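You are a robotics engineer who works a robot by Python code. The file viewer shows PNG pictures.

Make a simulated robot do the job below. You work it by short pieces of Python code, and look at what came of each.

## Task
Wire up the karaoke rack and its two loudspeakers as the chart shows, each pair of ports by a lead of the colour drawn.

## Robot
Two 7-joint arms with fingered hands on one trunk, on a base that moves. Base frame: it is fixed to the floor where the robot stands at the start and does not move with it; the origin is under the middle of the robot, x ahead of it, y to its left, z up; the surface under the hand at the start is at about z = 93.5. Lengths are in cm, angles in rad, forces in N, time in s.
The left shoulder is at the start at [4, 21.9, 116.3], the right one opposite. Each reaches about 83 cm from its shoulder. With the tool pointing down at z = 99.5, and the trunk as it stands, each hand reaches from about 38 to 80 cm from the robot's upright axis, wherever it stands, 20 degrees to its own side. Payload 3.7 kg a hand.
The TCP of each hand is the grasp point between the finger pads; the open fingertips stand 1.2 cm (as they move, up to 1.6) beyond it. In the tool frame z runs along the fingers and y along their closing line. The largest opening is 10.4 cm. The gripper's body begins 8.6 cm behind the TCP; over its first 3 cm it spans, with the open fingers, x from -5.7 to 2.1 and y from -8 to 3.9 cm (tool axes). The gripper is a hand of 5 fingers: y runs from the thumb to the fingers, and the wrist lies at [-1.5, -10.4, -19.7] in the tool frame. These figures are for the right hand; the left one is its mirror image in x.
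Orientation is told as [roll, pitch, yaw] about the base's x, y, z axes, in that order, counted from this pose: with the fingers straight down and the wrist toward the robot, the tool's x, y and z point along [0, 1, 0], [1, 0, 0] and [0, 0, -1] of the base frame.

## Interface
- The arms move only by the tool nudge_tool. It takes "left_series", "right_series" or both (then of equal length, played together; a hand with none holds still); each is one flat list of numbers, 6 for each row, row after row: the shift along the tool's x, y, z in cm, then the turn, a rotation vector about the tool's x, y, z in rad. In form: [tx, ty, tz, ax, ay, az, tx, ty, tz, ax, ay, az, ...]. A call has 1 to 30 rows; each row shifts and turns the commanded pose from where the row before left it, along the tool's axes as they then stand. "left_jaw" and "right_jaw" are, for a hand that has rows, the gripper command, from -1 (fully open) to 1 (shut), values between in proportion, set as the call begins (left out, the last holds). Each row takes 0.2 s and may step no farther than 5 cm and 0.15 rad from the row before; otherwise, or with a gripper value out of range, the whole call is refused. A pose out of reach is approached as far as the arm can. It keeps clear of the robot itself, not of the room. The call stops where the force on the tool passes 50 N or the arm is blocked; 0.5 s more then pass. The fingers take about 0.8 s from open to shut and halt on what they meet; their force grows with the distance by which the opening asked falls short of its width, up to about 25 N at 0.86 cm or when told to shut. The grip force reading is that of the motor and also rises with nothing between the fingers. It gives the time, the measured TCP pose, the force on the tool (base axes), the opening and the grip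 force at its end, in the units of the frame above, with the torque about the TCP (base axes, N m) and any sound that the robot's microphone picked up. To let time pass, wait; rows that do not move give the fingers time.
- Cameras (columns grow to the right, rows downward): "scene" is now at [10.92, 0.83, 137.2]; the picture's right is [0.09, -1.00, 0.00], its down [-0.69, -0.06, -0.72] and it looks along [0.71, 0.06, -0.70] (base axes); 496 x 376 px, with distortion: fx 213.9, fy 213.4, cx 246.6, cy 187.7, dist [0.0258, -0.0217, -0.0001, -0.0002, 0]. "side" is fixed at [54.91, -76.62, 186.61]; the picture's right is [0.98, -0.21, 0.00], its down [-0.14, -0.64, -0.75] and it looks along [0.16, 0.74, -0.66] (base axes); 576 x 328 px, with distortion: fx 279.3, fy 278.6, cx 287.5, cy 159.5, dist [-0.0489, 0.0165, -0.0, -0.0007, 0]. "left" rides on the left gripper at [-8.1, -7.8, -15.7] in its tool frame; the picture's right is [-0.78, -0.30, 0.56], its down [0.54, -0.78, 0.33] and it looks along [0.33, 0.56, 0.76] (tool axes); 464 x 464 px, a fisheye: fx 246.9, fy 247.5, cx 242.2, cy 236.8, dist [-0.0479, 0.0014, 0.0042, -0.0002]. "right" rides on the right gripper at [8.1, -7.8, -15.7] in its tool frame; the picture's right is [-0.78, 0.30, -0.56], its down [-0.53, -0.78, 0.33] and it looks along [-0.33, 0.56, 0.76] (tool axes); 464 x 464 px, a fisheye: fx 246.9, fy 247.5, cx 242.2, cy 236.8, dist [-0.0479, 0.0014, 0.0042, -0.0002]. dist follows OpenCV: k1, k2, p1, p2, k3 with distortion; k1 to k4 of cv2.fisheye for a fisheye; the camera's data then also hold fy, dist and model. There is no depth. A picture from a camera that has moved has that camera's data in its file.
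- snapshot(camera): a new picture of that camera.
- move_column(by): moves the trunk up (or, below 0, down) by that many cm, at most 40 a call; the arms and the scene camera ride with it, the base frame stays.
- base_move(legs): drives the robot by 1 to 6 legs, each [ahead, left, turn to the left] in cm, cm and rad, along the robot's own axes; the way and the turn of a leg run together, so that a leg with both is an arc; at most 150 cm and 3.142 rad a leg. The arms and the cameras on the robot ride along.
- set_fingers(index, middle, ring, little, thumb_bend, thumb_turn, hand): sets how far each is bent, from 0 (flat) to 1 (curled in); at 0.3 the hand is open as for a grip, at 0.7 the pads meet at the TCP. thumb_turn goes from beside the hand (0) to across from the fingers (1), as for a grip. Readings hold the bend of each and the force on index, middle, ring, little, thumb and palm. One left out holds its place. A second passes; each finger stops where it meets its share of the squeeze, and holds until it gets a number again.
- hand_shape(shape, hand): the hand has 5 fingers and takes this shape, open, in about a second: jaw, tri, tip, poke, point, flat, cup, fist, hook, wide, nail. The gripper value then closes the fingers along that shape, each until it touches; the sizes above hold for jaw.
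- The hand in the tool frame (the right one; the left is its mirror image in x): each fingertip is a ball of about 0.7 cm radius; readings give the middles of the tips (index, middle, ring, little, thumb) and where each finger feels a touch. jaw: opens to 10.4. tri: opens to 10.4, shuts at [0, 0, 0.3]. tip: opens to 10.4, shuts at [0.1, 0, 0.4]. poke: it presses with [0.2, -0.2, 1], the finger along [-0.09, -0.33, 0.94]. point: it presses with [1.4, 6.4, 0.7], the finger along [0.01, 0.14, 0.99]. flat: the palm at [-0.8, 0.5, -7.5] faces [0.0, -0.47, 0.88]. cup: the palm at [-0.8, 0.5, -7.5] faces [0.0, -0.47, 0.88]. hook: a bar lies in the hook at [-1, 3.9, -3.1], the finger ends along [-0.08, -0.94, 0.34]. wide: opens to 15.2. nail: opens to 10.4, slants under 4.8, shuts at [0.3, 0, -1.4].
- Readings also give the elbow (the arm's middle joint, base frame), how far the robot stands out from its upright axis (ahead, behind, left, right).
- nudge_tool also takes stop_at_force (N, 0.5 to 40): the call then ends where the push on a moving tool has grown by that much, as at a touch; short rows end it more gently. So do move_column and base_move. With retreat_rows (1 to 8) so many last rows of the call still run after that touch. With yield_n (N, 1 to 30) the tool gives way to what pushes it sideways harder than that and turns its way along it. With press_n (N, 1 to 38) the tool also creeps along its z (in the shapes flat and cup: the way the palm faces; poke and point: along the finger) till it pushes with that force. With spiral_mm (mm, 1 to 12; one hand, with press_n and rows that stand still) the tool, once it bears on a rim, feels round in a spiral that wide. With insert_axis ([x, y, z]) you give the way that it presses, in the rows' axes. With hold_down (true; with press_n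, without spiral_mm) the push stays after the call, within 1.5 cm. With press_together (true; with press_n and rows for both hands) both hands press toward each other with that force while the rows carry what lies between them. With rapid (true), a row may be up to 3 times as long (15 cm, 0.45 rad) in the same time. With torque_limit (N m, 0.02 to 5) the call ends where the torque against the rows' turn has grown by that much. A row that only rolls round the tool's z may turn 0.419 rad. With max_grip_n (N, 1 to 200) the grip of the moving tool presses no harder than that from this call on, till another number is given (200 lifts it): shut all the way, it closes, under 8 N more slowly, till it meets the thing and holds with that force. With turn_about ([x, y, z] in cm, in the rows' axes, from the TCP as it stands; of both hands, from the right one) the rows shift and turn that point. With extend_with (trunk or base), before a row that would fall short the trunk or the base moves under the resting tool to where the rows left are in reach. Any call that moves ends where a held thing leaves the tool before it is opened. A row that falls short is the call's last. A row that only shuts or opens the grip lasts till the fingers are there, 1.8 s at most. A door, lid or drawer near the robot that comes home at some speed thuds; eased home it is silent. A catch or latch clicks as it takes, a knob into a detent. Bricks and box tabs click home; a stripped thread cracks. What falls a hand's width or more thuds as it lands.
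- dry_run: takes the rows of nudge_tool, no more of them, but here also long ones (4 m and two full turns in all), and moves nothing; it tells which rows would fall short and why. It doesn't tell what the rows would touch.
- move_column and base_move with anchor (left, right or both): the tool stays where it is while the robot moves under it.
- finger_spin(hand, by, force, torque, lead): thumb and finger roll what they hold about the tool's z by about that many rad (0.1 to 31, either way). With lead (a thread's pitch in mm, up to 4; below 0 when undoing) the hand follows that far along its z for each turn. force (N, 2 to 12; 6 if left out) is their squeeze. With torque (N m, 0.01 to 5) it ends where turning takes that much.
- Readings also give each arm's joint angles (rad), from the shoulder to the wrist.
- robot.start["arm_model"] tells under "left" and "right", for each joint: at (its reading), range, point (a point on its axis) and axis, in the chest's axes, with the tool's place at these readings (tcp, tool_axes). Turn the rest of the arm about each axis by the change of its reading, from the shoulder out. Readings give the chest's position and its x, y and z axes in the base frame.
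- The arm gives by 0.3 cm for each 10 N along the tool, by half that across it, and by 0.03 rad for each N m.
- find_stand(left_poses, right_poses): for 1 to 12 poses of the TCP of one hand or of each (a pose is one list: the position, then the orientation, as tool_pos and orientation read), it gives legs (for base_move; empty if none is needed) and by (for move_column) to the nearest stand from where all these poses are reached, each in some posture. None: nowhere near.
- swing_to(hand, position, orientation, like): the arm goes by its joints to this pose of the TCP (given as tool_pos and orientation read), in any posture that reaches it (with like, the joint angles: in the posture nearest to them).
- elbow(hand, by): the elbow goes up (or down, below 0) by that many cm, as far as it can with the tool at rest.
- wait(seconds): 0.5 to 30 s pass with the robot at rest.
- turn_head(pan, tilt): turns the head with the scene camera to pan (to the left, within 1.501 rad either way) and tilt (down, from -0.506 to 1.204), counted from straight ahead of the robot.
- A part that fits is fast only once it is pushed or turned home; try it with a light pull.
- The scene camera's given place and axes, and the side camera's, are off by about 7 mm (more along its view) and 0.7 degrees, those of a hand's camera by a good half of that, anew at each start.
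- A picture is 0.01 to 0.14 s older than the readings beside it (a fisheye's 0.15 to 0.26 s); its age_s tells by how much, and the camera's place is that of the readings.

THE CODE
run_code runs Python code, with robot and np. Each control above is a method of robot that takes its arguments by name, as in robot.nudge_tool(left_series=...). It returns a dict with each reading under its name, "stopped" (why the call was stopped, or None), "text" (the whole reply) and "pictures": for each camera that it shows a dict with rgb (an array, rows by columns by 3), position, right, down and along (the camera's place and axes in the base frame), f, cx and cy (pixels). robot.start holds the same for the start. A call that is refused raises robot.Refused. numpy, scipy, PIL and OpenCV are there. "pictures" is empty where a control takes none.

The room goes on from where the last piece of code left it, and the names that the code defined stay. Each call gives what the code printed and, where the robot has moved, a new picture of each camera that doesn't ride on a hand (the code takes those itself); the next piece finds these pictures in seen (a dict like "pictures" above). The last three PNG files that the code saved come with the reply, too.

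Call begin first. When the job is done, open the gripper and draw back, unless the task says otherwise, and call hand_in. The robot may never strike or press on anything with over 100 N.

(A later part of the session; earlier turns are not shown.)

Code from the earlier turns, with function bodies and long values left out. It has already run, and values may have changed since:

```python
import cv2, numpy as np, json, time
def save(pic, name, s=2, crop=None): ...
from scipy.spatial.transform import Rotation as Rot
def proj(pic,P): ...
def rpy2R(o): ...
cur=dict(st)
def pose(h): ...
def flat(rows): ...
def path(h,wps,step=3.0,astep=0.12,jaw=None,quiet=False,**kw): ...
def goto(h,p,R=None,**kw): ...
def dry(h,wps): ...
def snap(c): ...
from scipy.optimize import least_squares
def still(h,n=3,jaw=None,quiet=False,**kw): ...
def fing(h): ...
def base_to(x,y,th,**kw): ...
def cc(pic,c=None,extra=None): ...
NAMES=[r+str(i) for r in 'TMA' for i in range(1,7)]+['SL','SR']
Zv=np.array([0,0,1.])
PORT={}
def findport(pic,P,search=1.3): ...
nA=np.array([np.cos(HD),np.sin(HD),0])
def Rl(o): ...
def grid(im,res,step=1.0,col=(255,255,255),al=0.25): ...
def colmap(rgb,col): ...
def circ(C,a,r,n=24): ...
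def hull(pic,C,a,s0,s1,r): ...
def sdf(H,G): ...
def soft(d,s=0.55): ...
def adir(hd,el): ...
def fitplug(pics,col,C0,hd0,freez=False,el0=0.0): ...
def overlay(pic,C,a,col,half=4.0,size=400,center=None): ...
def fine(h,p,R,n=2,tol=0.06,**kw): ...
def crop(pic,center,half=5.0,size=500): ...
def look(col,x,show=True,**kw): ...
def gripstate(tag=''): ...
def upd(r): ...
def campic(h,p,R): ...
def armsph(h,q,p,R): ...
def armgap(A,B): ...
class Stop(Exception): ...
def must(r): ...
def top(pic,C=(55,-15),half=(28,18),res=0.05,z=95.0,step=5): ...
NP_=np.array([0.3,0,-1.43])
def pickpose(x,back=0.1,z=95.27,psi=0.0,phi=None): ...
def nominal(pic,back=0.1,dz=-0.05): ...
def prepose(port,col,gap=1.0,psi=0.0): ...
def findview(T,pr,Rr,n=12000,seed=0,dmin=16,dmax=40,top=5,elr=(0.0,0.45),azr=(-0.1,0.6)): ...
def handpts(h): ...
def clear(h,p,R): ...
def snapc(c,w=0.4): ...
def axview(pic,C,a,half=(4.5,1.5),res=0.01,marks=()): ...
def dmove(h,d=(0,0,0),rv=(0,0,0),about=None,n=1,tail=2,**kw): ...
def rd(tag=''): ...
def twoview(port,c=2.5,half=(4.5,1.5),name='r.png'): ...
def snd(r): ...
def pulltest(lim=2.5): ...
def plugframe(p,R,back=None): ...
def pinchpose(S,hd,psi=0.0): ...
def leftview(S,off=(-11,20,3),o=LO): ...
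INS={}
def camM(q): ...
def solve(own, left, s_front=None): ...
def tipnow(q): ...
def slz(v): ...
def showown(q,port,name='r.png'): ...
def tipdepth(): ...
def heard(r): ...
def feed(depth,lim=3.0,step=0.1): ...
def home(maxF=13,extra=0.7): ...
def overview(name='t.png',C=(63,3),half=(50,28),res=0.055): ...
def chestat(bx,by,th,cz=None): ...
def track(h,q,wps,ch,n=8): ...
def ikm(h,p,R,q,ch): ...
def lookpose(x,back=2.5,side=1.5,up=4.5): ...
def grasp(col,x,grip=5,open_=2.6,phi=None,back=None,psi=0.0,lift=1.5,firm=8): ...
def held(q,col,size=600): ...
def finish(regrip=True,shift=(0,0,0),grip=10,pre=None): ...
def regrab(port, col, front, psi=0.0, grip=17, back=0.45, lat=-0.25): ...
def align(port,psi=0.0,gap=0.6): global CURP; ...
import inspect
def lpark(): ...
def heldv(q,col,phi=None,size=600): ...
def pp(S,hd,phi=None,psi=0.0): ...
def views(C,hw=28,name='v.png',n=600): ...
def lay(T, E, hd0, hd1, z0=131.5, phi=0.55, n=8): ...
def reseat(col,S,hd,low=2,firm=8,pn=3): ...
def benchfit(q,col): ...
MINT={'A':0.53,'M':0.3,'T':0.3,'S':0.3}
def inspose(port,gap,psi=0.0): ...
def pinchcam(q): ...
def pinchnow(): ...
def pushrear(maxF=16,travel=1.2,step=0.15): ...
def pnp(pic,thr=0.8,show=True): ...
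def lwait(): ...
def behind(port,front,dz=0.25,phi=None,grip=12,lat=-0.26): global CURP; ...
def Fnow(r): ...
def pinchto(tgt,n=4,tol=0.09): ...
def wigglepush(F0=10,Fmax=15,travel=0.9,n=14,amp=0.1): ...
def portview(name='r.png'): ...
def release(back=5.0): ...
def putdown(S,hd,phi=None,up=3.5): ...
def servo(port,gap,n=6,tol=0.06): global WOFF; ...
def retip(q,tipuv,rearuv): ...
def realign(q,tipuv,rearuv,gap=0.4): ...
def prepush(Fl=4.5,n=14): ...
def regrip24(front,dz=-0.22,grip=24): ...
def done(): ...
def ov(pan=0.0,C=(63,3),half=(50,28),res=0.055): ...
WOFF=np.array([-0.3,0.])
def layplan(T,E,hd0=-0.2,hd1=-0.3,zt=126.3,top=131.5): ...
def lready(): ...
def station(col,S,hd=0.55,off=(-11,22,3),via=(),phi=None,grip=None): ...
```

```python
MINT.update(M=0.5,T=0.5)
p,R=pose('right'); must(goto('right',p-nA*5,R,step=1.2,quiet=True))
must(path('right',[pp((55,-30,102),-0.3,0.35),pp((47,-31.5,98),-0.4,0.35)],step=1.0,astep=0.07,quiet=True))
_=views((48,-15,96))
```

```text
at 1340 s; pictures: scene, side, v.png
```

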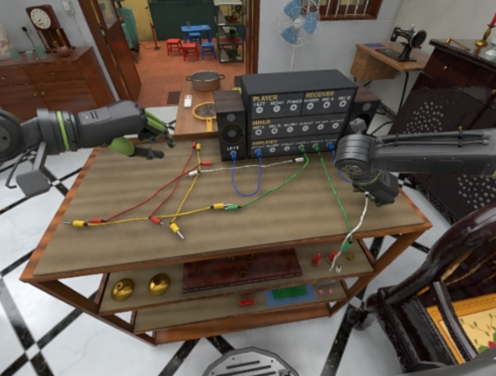

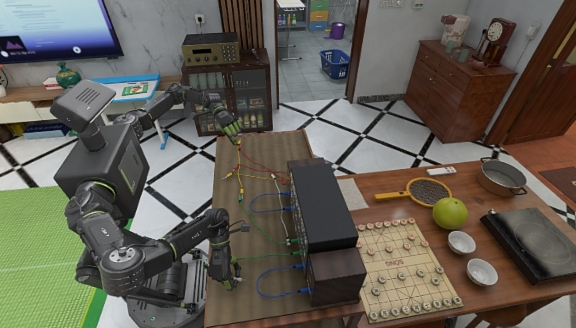

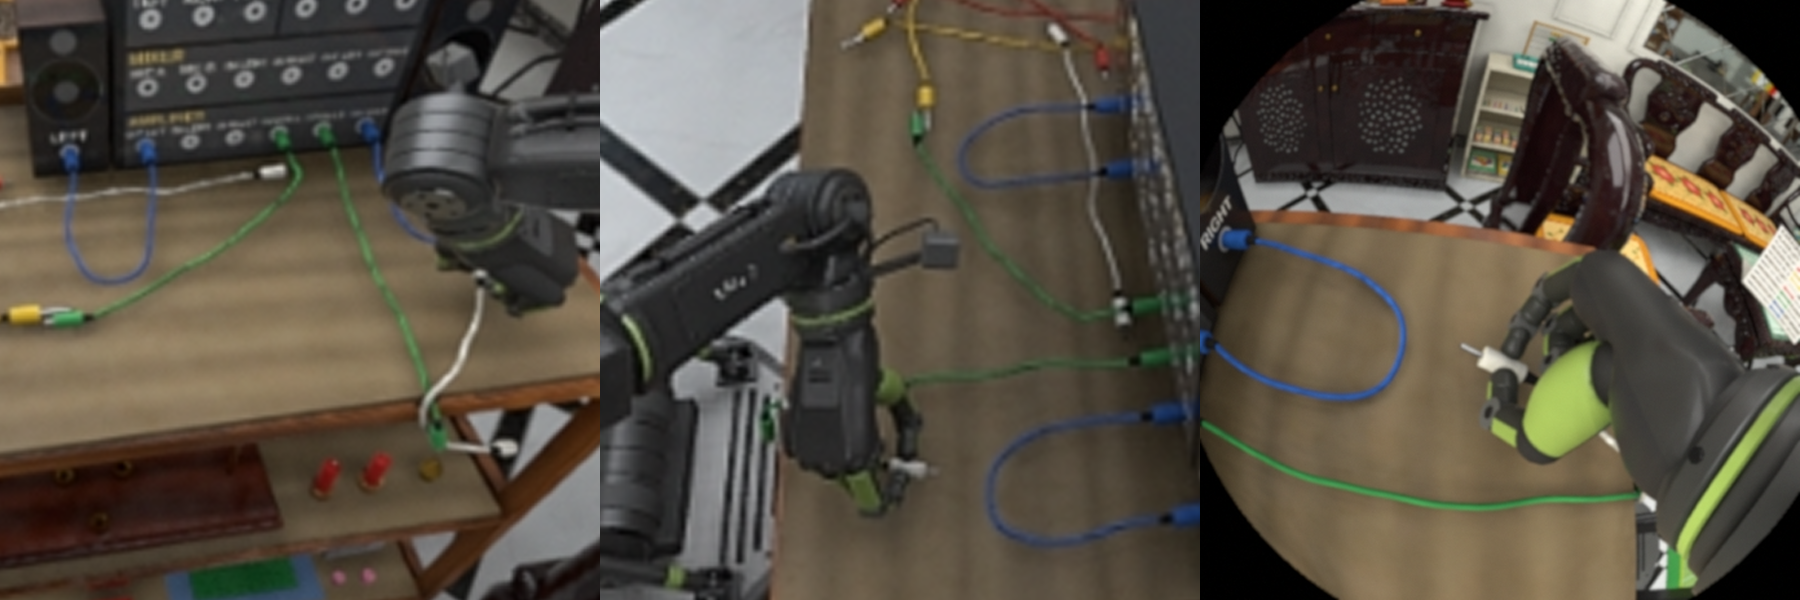

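```python
upd(robot.wait(seconds=2.0)); gripstate()
r=path('right',[pp((55,-27,106),-0.3,0.4),pp((57,-22,120),-0.2,0.45),pp((55,-18,131.5),-0.2,0.5)],step=0.9,astep=0.07,quiet=True,stop_at_force=3); print(r['stopped']); still('right',3,quiet=True); gripstate()
_=views((50,-15,108))
```

```text
w 0.4 g 7.9 ff [8.8, 0.0, 0.1, 0.0, 8.4] idx [ 0.41  0.75 -1.29] th [ 0.41 -1.28 -1.45] touch [[0.45, 0.27, -0.89], [0.42, -0.83, -1.0]] z 96.46 F [0.15, 0.01, -0.1]
None
 w 0.36 g 7.8 ff [7.8, 0.0, 0.0, 0.0, 7.3] idx [ 0.47  0.8  -1.33] th [ 0.32 -1.28 -1.46] touch [[0.18, 0.21, -0.91], [0.32, -0.77, -1.28]] z 130.07 F [0.15, 0.01, -0.25]
at 1363 s; pictures: scene, side, v.png
```

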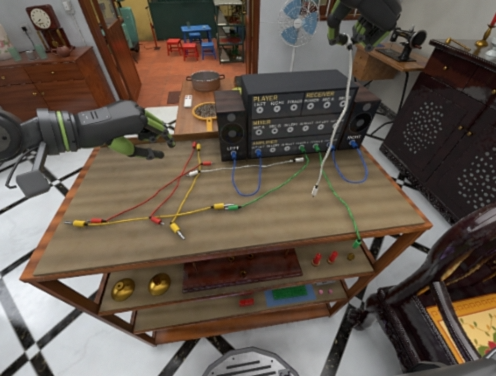

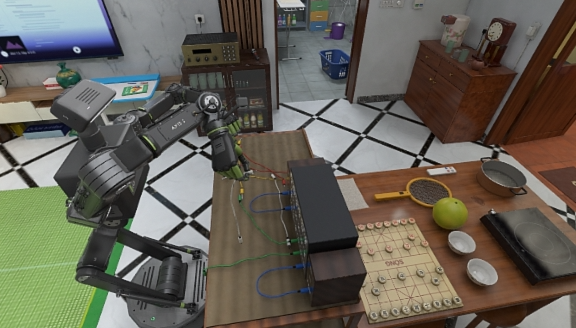

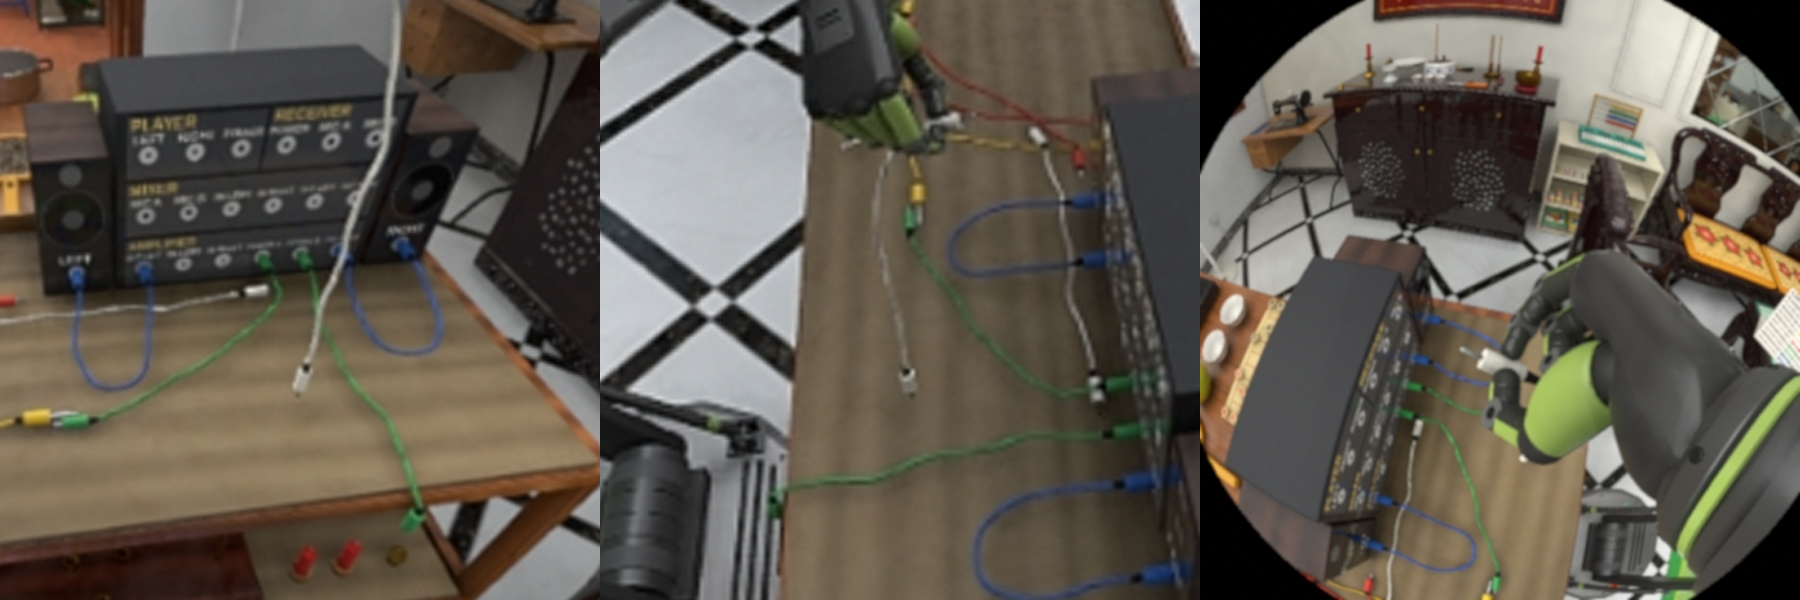

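```python
lpark()
w=layplan((50,12.5),(54.5,-19.5,98),hd0=-0.1,hd1=-0.45)
r=dry('right',w)
if 'every row' in r['text']:
    must(path('right',w[:1],step=1.0,astep=0.08,quiet=True)); upd(robot.wait(seconds=1.0))
    must(path('right',w[1:],step=1.0,astep=0.08,quiet=True)); still('right',2,quiet=True); gripstate()
    _=views((52,-5,97))
```

```text
right hand would fall short: row 1, 7, 8, 9, 10 (row 1: the arm would meet the robot's body; short by 1.6 cm and 0.0 rad; another posture of the arm reaches the last pose; with extend_with the robot looks for a place from which the rows are in reach)
right fingertips at the last pose, as now bent (base frame): [[54.5, -20.1, 98.1], [51.7, -17.6, 101.3], [50.2, -16.8, 101.0], [49.1, -16.2, 100.8], [55.2, -18.2, 98.2]]
at 1367 s; pictures: scene, side
```

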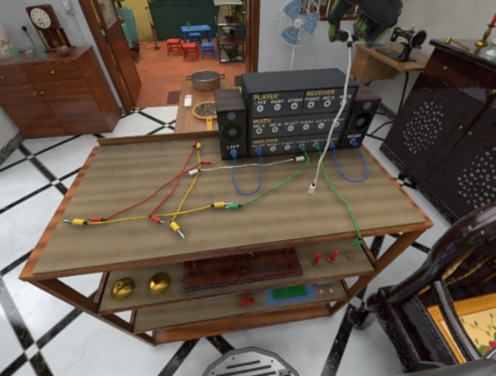

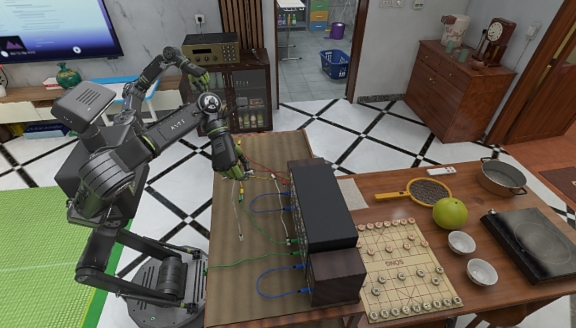

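```python
base_to(3.7,16,-0.054)
w=layplan((50.5,12.5),(55,-19.5,98),hd0=0.0,hd1=-0.3)
r=dry('right',w)
if 'every row' in r['text']:
    must(path('right',w[:1],step=1.0,astep=0.08,quiet=True)); upd(robot.wait(seconds=1.0))
    must(path('right',w[1:],step=1.0,astep=0.08,quiet=True)); still('right',2,quiet=True); gripstate()
    _=views((52,-5,97))
```

```text
base [4.05, 16.34, -0.053] None [54.5, 32.2, 61.5, 40.4]
every row is in reach
right fingertips at the last pose, as now bent (base frame): [[55.0, -20.6, 97.8], [51.9, -18.5, 101.0], [50.3, -18.0, 100.7], [49.1, -17.5, 100.5], [55.5, -18.6, 98.0]]
 w 0.37 g 7.8 ff [7.3, 0.0, 0.0, 0.0, 7.4] idx [ 0.51  0.73 -1.39] th [ 0.31 -1.26 -1.44] touch [[0.19, 0.19, -0.9], [0.24, -0.9, -0.93]] z 96.56 F [-0.29, -0.08, -0.19]
at 1389 s; pictures: scene, side, v.png
```

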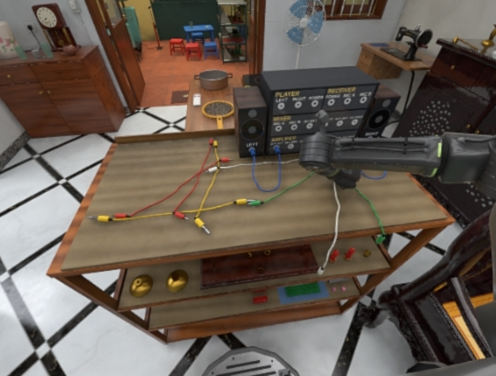

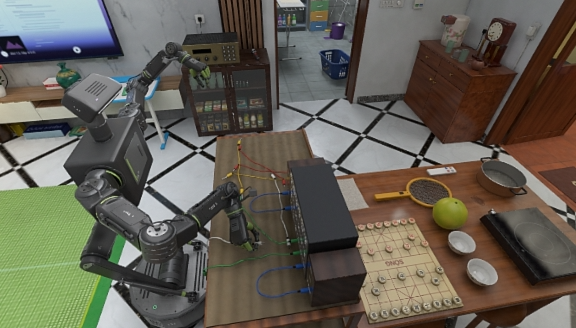

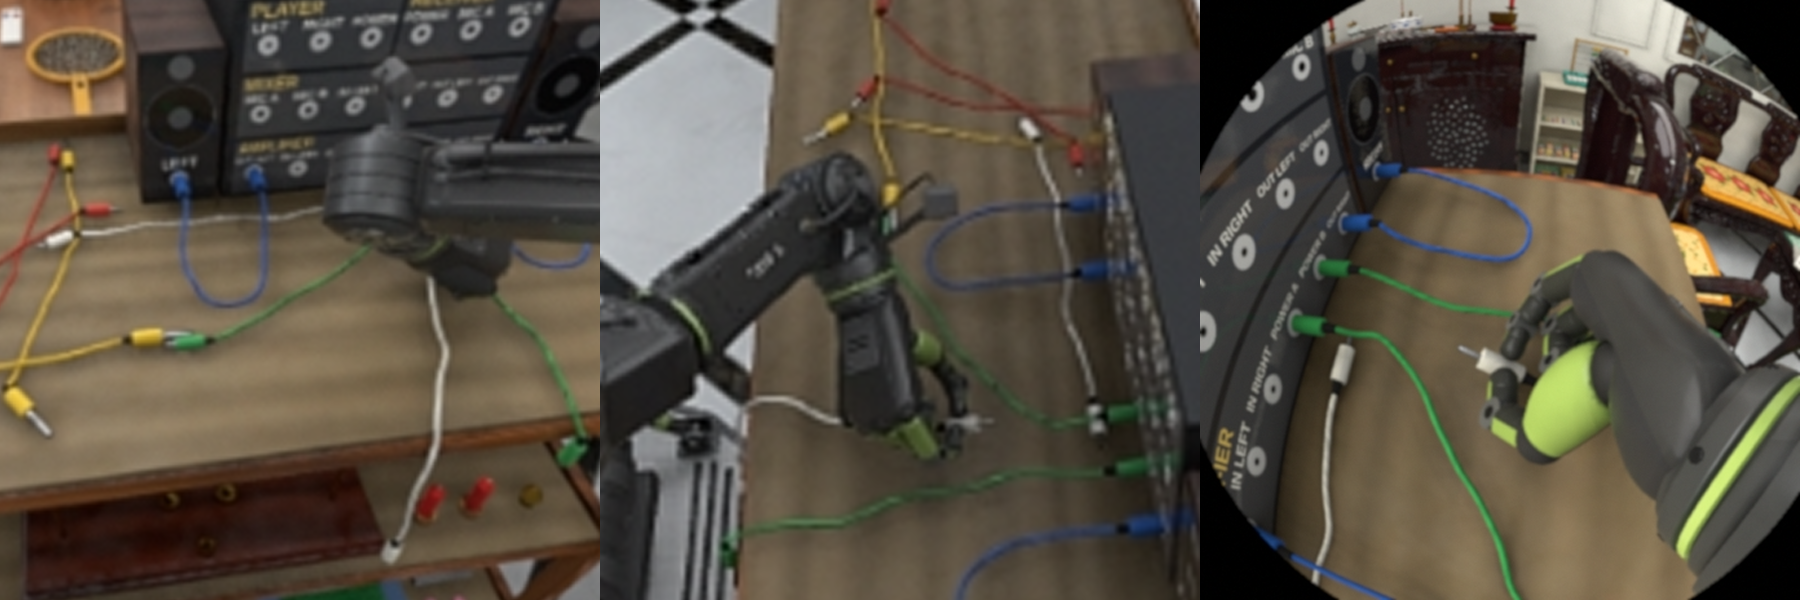

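```python
w0=[pp((58,-19,106),-0.2,0.5),pp((57,-15,120),-0.1),pp((55,-10,131.5),0.0)]
w=layplan((52.5,16.5),(60,-22.5,98),hd0=0.05,hd1=-0.3)
r=dry('right',w0+w)
if 'every row' in r['text']:
    must(path('right',w0,step=1.0,astep=0.08,quiet=True,stop_at_force=3))
    must(path('right',w[:1],step=1.0,astep=0.08,quiet=True)); upd(robot.wait(seconds=1.5))
    must(path('right',w[1:6],step=1.0,astep=0.08,quiet=True)); s1=snap('scene')
    must(path('right',w[6:],step=1.0,astep=0.08,quiet=True)); still('right',2,quiet=True); gripstate()
    _=views((52,-5,97)); save(s1['rgb'],'s.png',1.5)
```

```text
every row is in reach
right fingertips at the last pose, as now bent (base frame): [[60.2, -23.3, 97.9], [57.1, -21.3, 101.1], [55.5, -20.7, 100.8], [54.3, -20.2, 100.6], [60.6, -21.3, 98.0]]
 w 0.33 g 8.6 ff [6.6, 0.1, 0.0, 0.0, 6.7] idx [ 0.41  0.66 -1.28] th [ 0.23 -1.26 -1.54] touch [[-0.01, 0.29, -0.82], [-0.05, -0.87, -0.8]] z 96.57 F [0.01, -0.2, 0.19]
at 1429 s; pictures: scene, side, v.png, s.png
```

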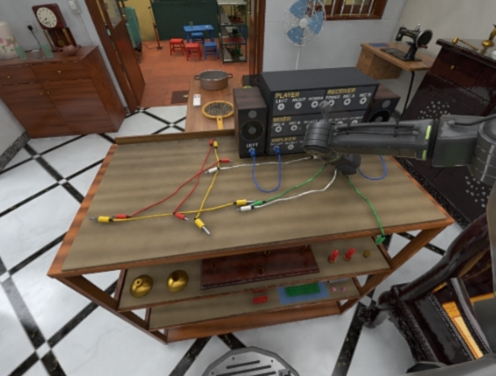

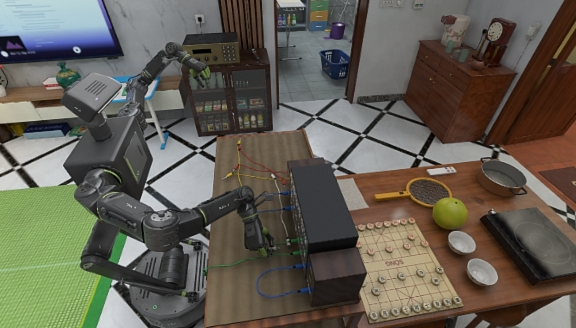

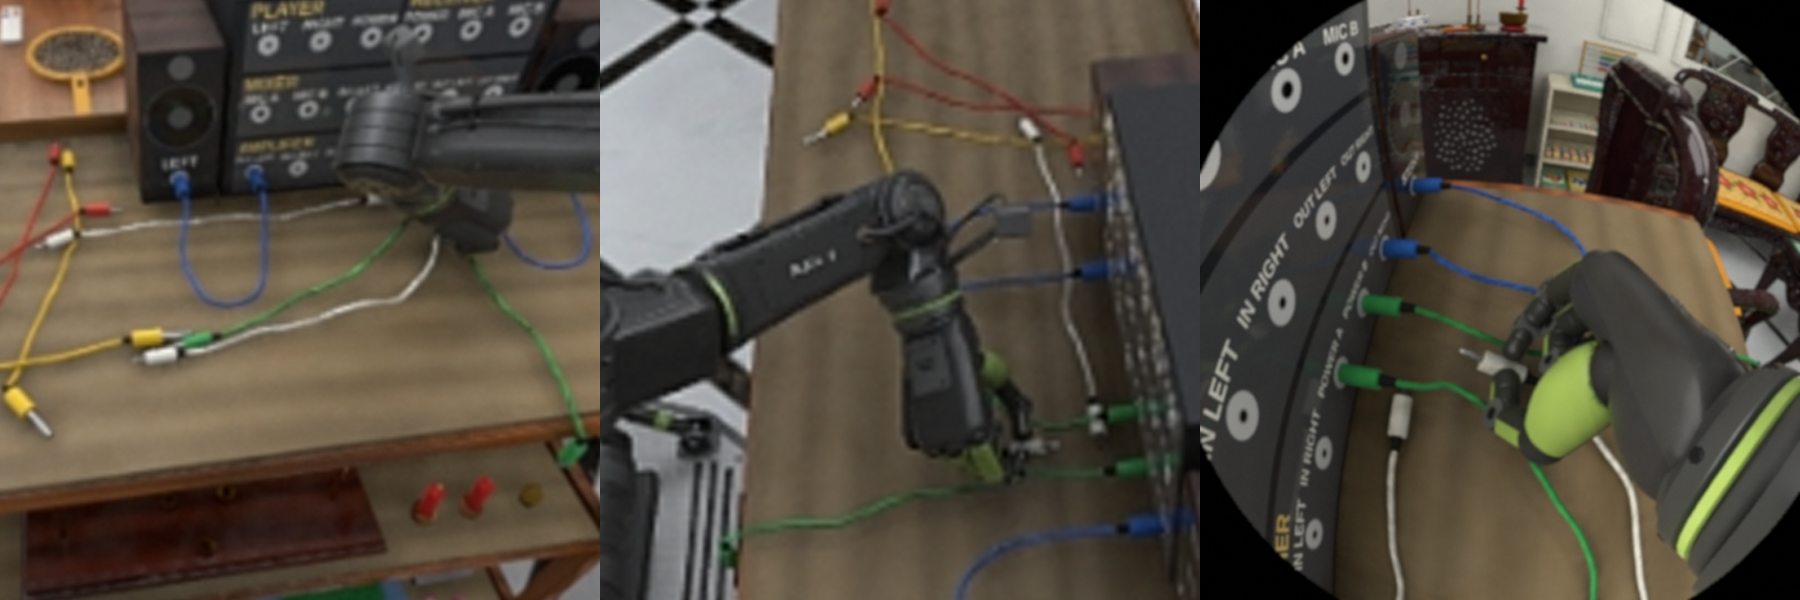

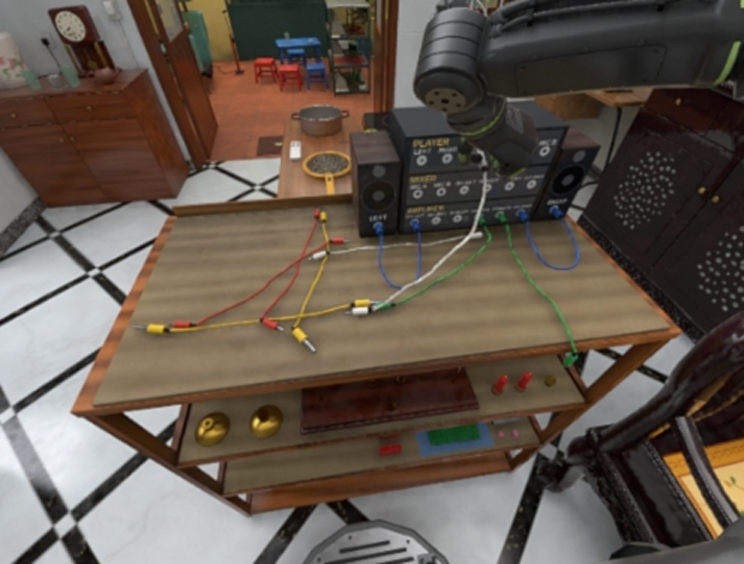

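```python
x=putdown((57.5,-22.3),-0.3,phi=0.4); x=look('white',x)
```

```text
down [-0.08  0.04  0.47] stopped in row 6 (right hand): the force on the tool changed by as much as was asked; the commanded pose now lies on the row's line, as far along as the tool got
plug [ 57.61 -22.8   95.13  -0.55   0.  ] 0.121
at 1436 s; pictures: scene, side, look.png
```

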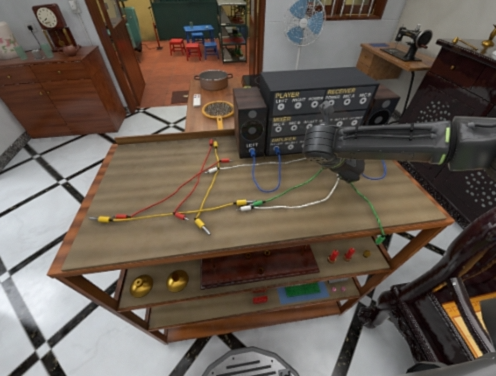

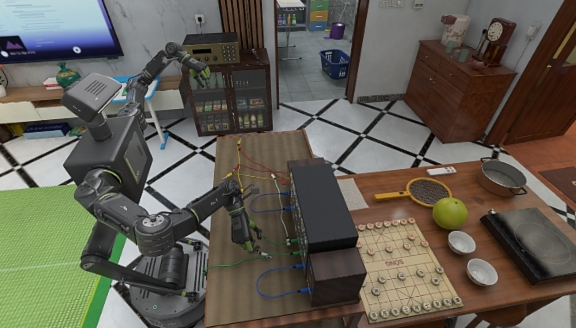

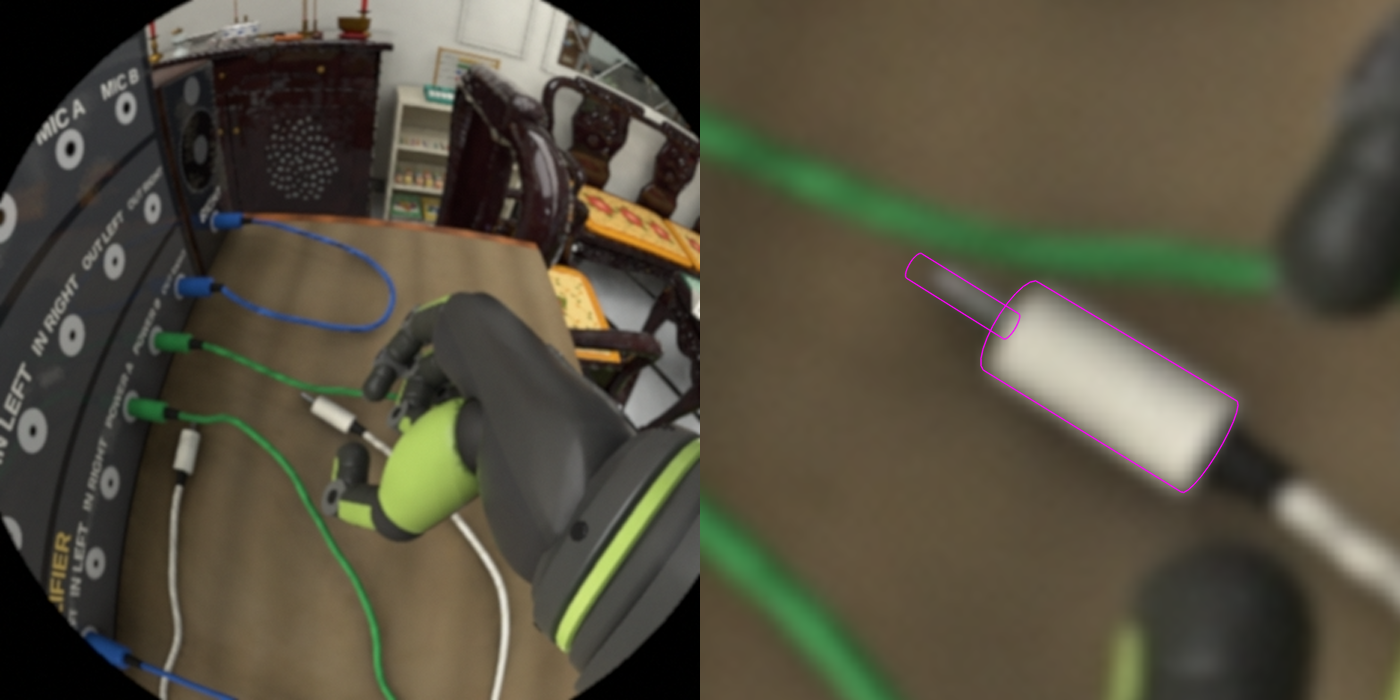

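```python
def shove(A,B,hd,phi=0.3,z=95.3,up=3.5,lim=4):
    must(goto('right',*pp((A[0],A[1],z+up),hd,phi),step=1.5,astep=0.1,quiet=True,jaw=0.97))
    r=goto('right',*pp((A[0],A[1],z),hd,phi),step=0.3,stop_at_force=2.5,quiet=True); zz=(pose('right')[0]+pose('right')[1]@NP_)[2]; print('shove z',round(zz,2),r['stopped'] and 'touch')
    z=max(z,zz)
    for b in np.reshape(B,(-1,2)):
        r=goto('right',*pp((b[0],b[1],z),hd,phi),step=0.6,stop_at_force=lim,quiet=True)
        if r['stopped']: print('stopped',pose('right')[0]); break
    p,R=pose('right'); v=np.r_[np.array(A)-b,0]; v=v/np.linalg.norm(v)*0.4
    must(goto('right',p+v+Zv*up,R,step=1.0,quiet=True))
shove((53,-22.8),(53.5,-26.8),-0.3)
x=look('white',x)
```

```text
shove z 95.38 None
plug [ 57.8  -22.91  95.13  -0.51  -0.  ] 0.172
at 1446 s; pictures: scene, side, look.png
```

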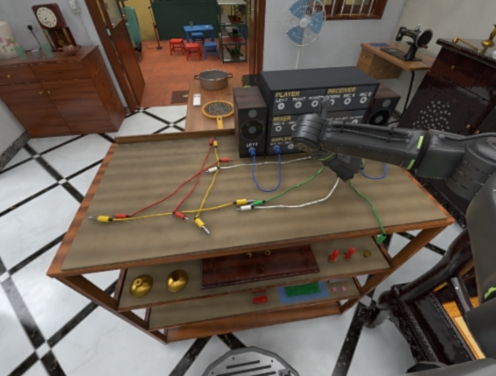

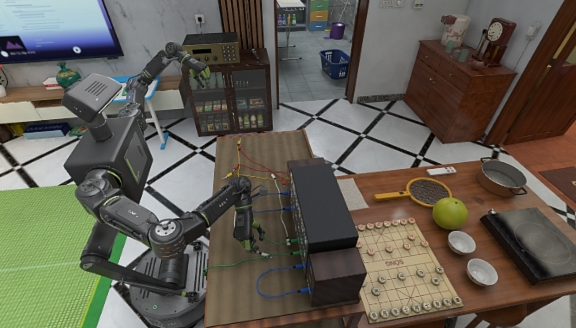

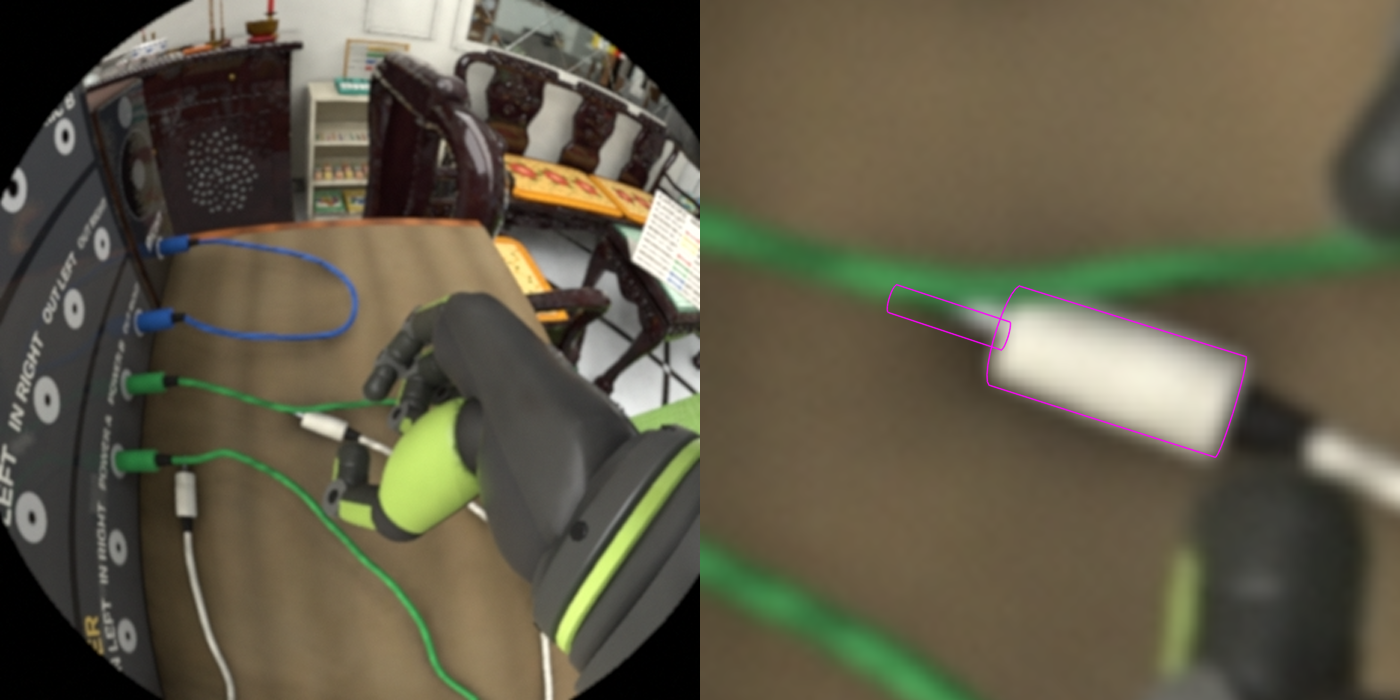

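```python
shove((58.7,-26.6),(58.7,-22.6),-0.2,z=95.45)
x=look('white',np.array([57.6,-20.8,95.13,-0.3,0]))
```

```text
shove z 96.02 touch
plug [ 58.08 -21.29  95.13  -0.47   0.  ] 0.152
at 1455 s; pictures: scene, side, look.png
```

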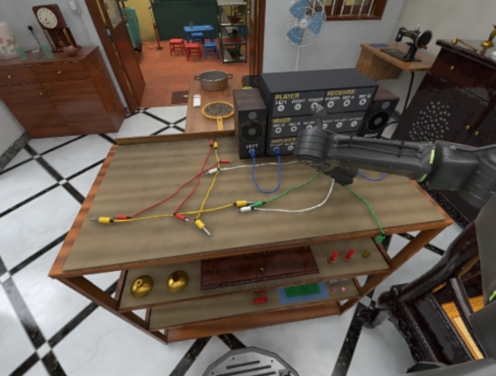

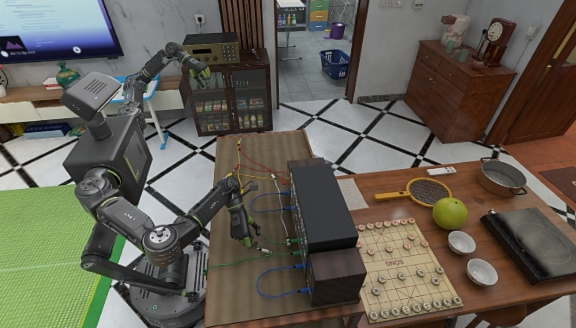

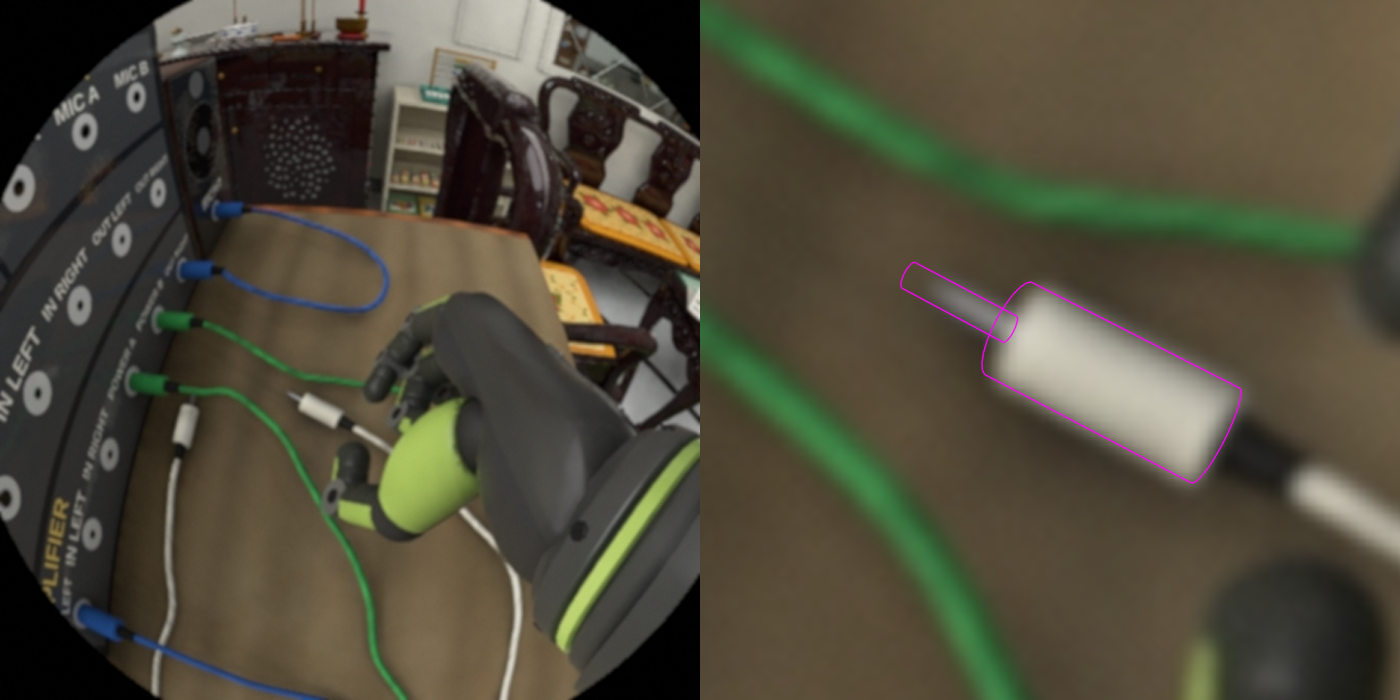

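```python
a1,a2=grasp('white',x,open_=2.0,back=0.85); benchfit(a1,'white')
save(np.hstack([heldv(a1,'white'),heldv(a2,'white')]),'r.png',0.7)
if cur['right_finger_force']<5: still('right',4,jaw=1,max_grip_n=15,quiet=True); gripstate('15')
```

```text
down [-0.02 -0.04  0.15] None
press w 1.99 g 0.0 ff [0.1, 0.1, 0.1, 0.0, 0.6] idx [ 0.24  1.64 -1.41] th [ 0.24 -1.79 -1.48] touch [[-0.29, -1.96, -0.73]] z 93.91 F [0.58, -0.01, 1.53]
shut w 0.62 g 4.6 ff [3.5, 0.1, 0.1, 0.0, 3.2] idx [ 0.44  0.9  -1.34] th [ 0.22 -1.23 -1.48] touch [[0.22, 0.42, -1.25], [0.15, -0.64, -1.39]] z 93.93 F [-0.99, -0.69, 1.94]
firm w 0.54 g 7.5 ff [7.3, 0.0, 0.1, 0.0, 7.4] idx [ 0.44  0.76 -1.39] th [ 0.22 -1.23 -1.48] touch [[0.28, 0.42, -1.3], [0.13, -0.82, -1.25]] z 93.93 F [-0.84, -0.77, 2.35]
lifted w 0.45 g 3.0 ff [4.4, 0.1, 0.0, 0.0, 4.2] idx [ 0.37  0.76 -1.34] th [ 0.28 -1.33 -1.48] touch [[0.36, 0.41, -1.23], [0.26, -0.78, -1.31]] z 95.25 F [0.25, 0.27, 0.01]
bench fit: centre [ 0.11  0.38 -0.18] dir [0.993, 0.117, -0.002] tip [ 2.84  0.7  -0.18] 0.28
15 w 0.47 g 6.7 ff [7.1, 0.1, 0.0, 0.0, 6.9] idx [ 0.37  0.76 -1.34] th [ 0.23 -1.22 -1.52] touch [[0.41, 0.48, -1.18], [0.36, -0.82, -1.29]] z 95.24 F [0.38, 0.08, -0.23]
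at 1466 s; pictures: scene, side, r.png
```

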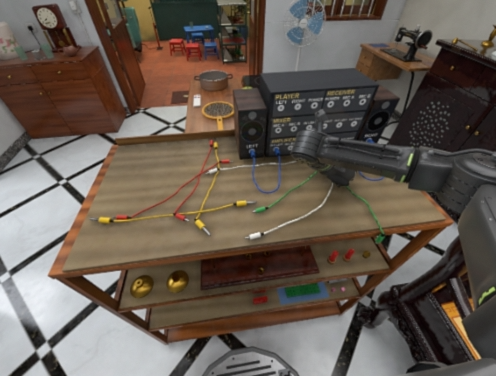

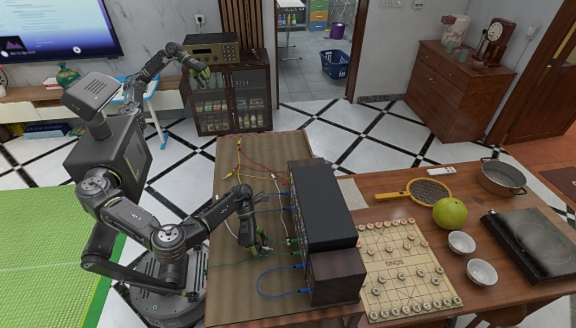

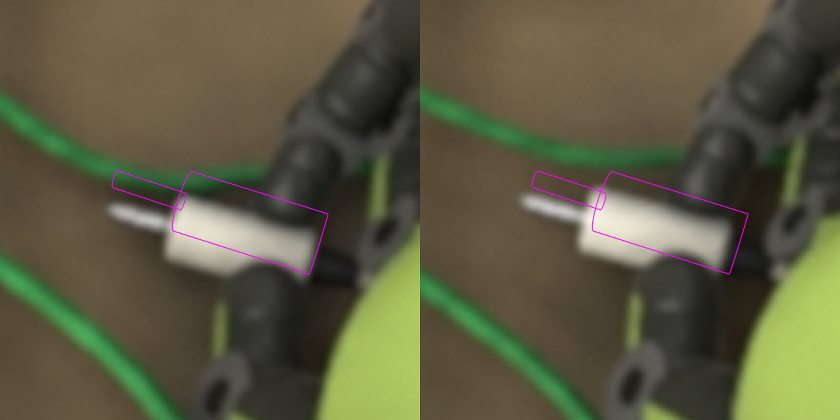

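```python
must(path('right',[pp((60,-24,99),-0.4),pp((61.5,-26,104.5),-0.1)],step=1.0,astep=0.08,quiet=True))
base_to(3.7,11,-0.054,anchor='right')
lready(); station('white',(61.5,-26,104.5),hd=0.4)
```

```text
base [3.61, 11.22, -0.053] None [60.8, 31.9, 61.5, 49.7]
dist 25.1 M [[0.9, -0.44], [-0.13, 0.99]]
station w 0.45 g 6.6 ff [6.9, 0.0, 0.0, 0.0, 6.4] idx [ 0.43  0.8  -1.32] th [ 0.18 -1.31 -1.46] touch [[0.28, 0.32, -1.13], [0.16, -0.84, -1.21]] z 103.03 F [-0.12, 0.01, -0.24]
at 1486 s; pictures: scene, side, insp.png
```

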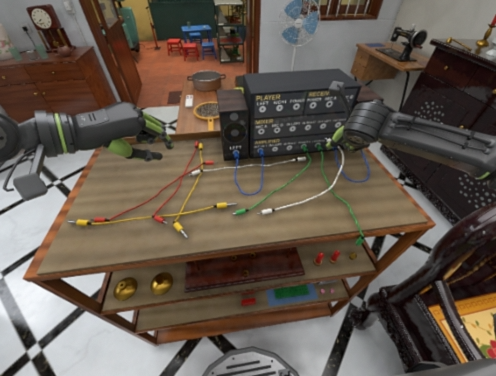

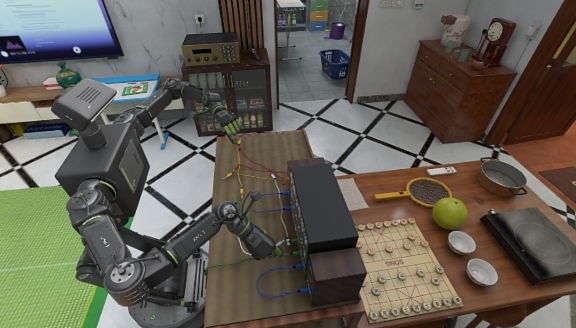

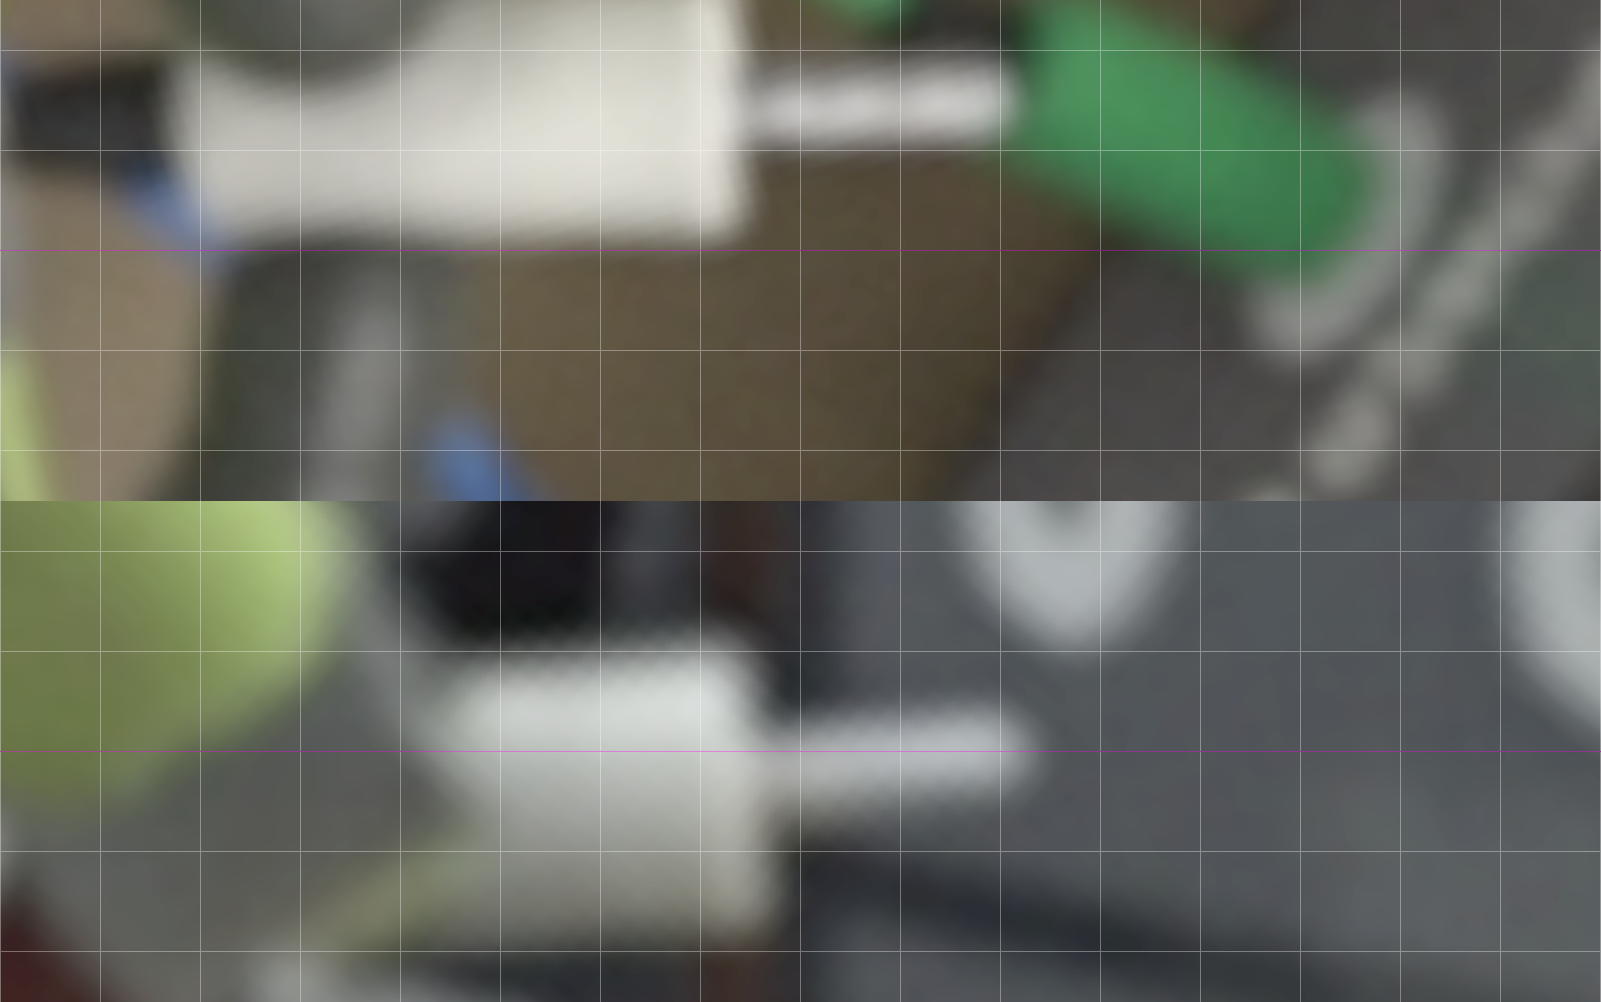

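```python
MINT.update(M=0.45,T=0.45)
solve([(462,115),(1010,98)],[(470,799),(1025,755)])
q,e=align('M5',gap=0.45)
```

```text
in hand: centre [-0.21  0.67 -0.14] dir [0.993, 0.074, 0.091] tip [2.52 0.88 0.11]
clear (0.6, 10.1)
no ports
 tip [-0.6  -0.28  0.13] by readings [-0.92  0.13  0.1 ] dir [0.003, -0.004] 0
no ports
 tip [-0.32 -0.2  -0.12] by readings [-0.81  0.37 -0.2 ] dir [0.003, -0.003] 0
no ports
 tip [-0.49  0.   -0.01] by readings [-0.95  0.54  0.01] dir [0.003, -0.002] 0
 w 0.4 g 6.3 ff [7.5, 0.1, 0.0, 0.0, 6.7] idx [ 0.43  0.8  -1.32] th [ 0.18 -1.31 -1.46] touch [[0.36, 0.44, -1.25], [0.28, -0.71, -1.2]] z 103.89 F [-0.31, 0.27, -0.43]
at 1492 s; pictures: scene, side, al.png
```

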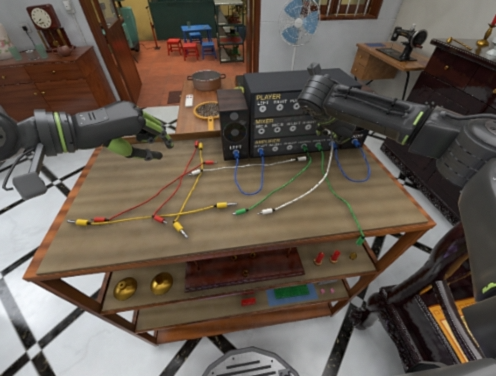

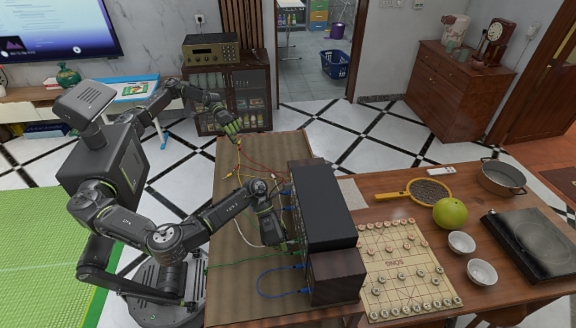

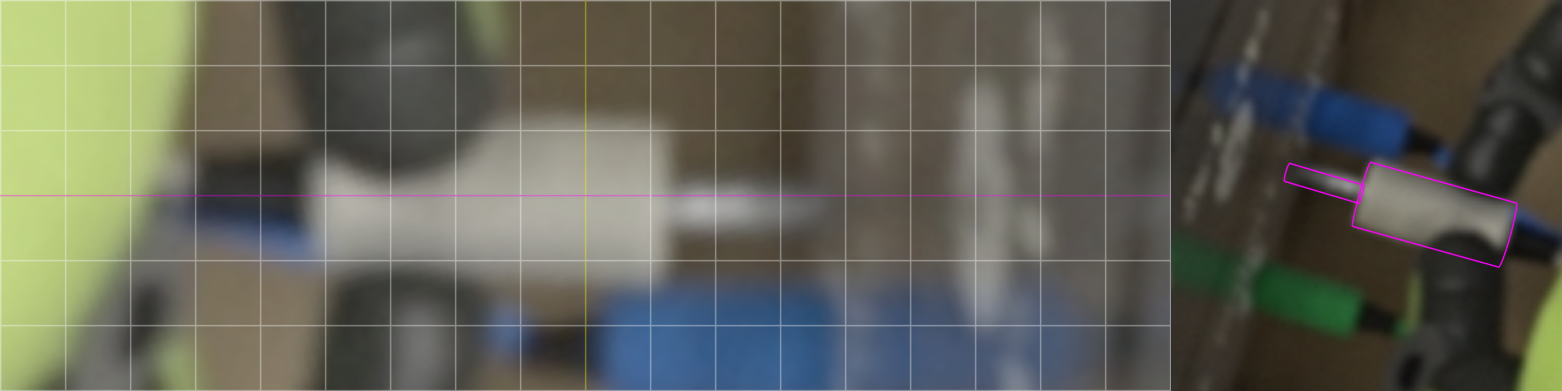

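```python
print(INS['a'].get('pnp'),INS['l'].get('pnp'))
def pnp(pic,thr=0.78,show=True):
    q=cc(pic) if 'corrected' not in pic else pic
    z=dict(q); M=camM(z)
    full=lambda e: e[:6]+np.r_[M.T@np.r_[e[6:],0],0,0,0]
    det=lambda o,srch: [(PORT[n],f[0],f[1]) for n in NAMES for f in [findport(o,PORT[n],srch)] if f and f[1]>thr]
    best=None
    for ds in (0,-0.15,0.15,-0.3,0.3):
        w=WOFF+ds*nA[:2]; ob=det(cc(z,full(np.r_[[0.]*6,w])),0.7); sc=sum(o[2]-0.7 for o in ob)
        if best is None or sc>best[0]+0.1: best=(sc,w,ob)
        if len(ob)>=7: break
    _,w,ob=best; out=cc(z,full(np.r_[[0.]*6,WOFF]))
    for it in range(2):
        if not ob:
            if it==0: print('no ports')
            break
        P=np.array([o[0] for o in ob]); U=np.array([o[1] for o in ob])
        f=lambda e: np.r_[((proj(cc(z,full(e)),P)-U)/0.12).ravel(),(e-np.r_[[0]*6,WOFF])/np.array([.05]*3+[.0015]*3+[.15,.15])]
        s=least_squares(f,np.r_[[0.]*6,w],loss='soft_l1',f_scale=2,x_scale=[.05]*3+[.0015]*3+[.1,.1])
        out=cc(z,full(s.x)); out['pnp']=(len(ob),s.x[6:].copy(),round(0.12*np.sqrt(np.mean(s.fun[:-8]**2)),2))
        if it==0: ob=det(out,0.45)
    if show and 'pnp' in out: print('pnp',out['pnp'])
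    return out
WOFF=np.array([-0.55,0.0])
q=pnp(snap('right')); showown(q,'M5','al.png'); print(slz(tipnow(q)[0]-PORT['M5']))
save(q['rgb'],'s.png',2)
```

```text
(8, array([-0.51,  0.19]), np.float64(0.07)) (8, array([-0.39,  0.1 ]), np.float64(0.19))
pnp (7, array([-0.44,  0.07]), np.float64(0.13))
[-1.01  0.06 -0.12]
at 1493 s; pictures: al.png, s.png
```

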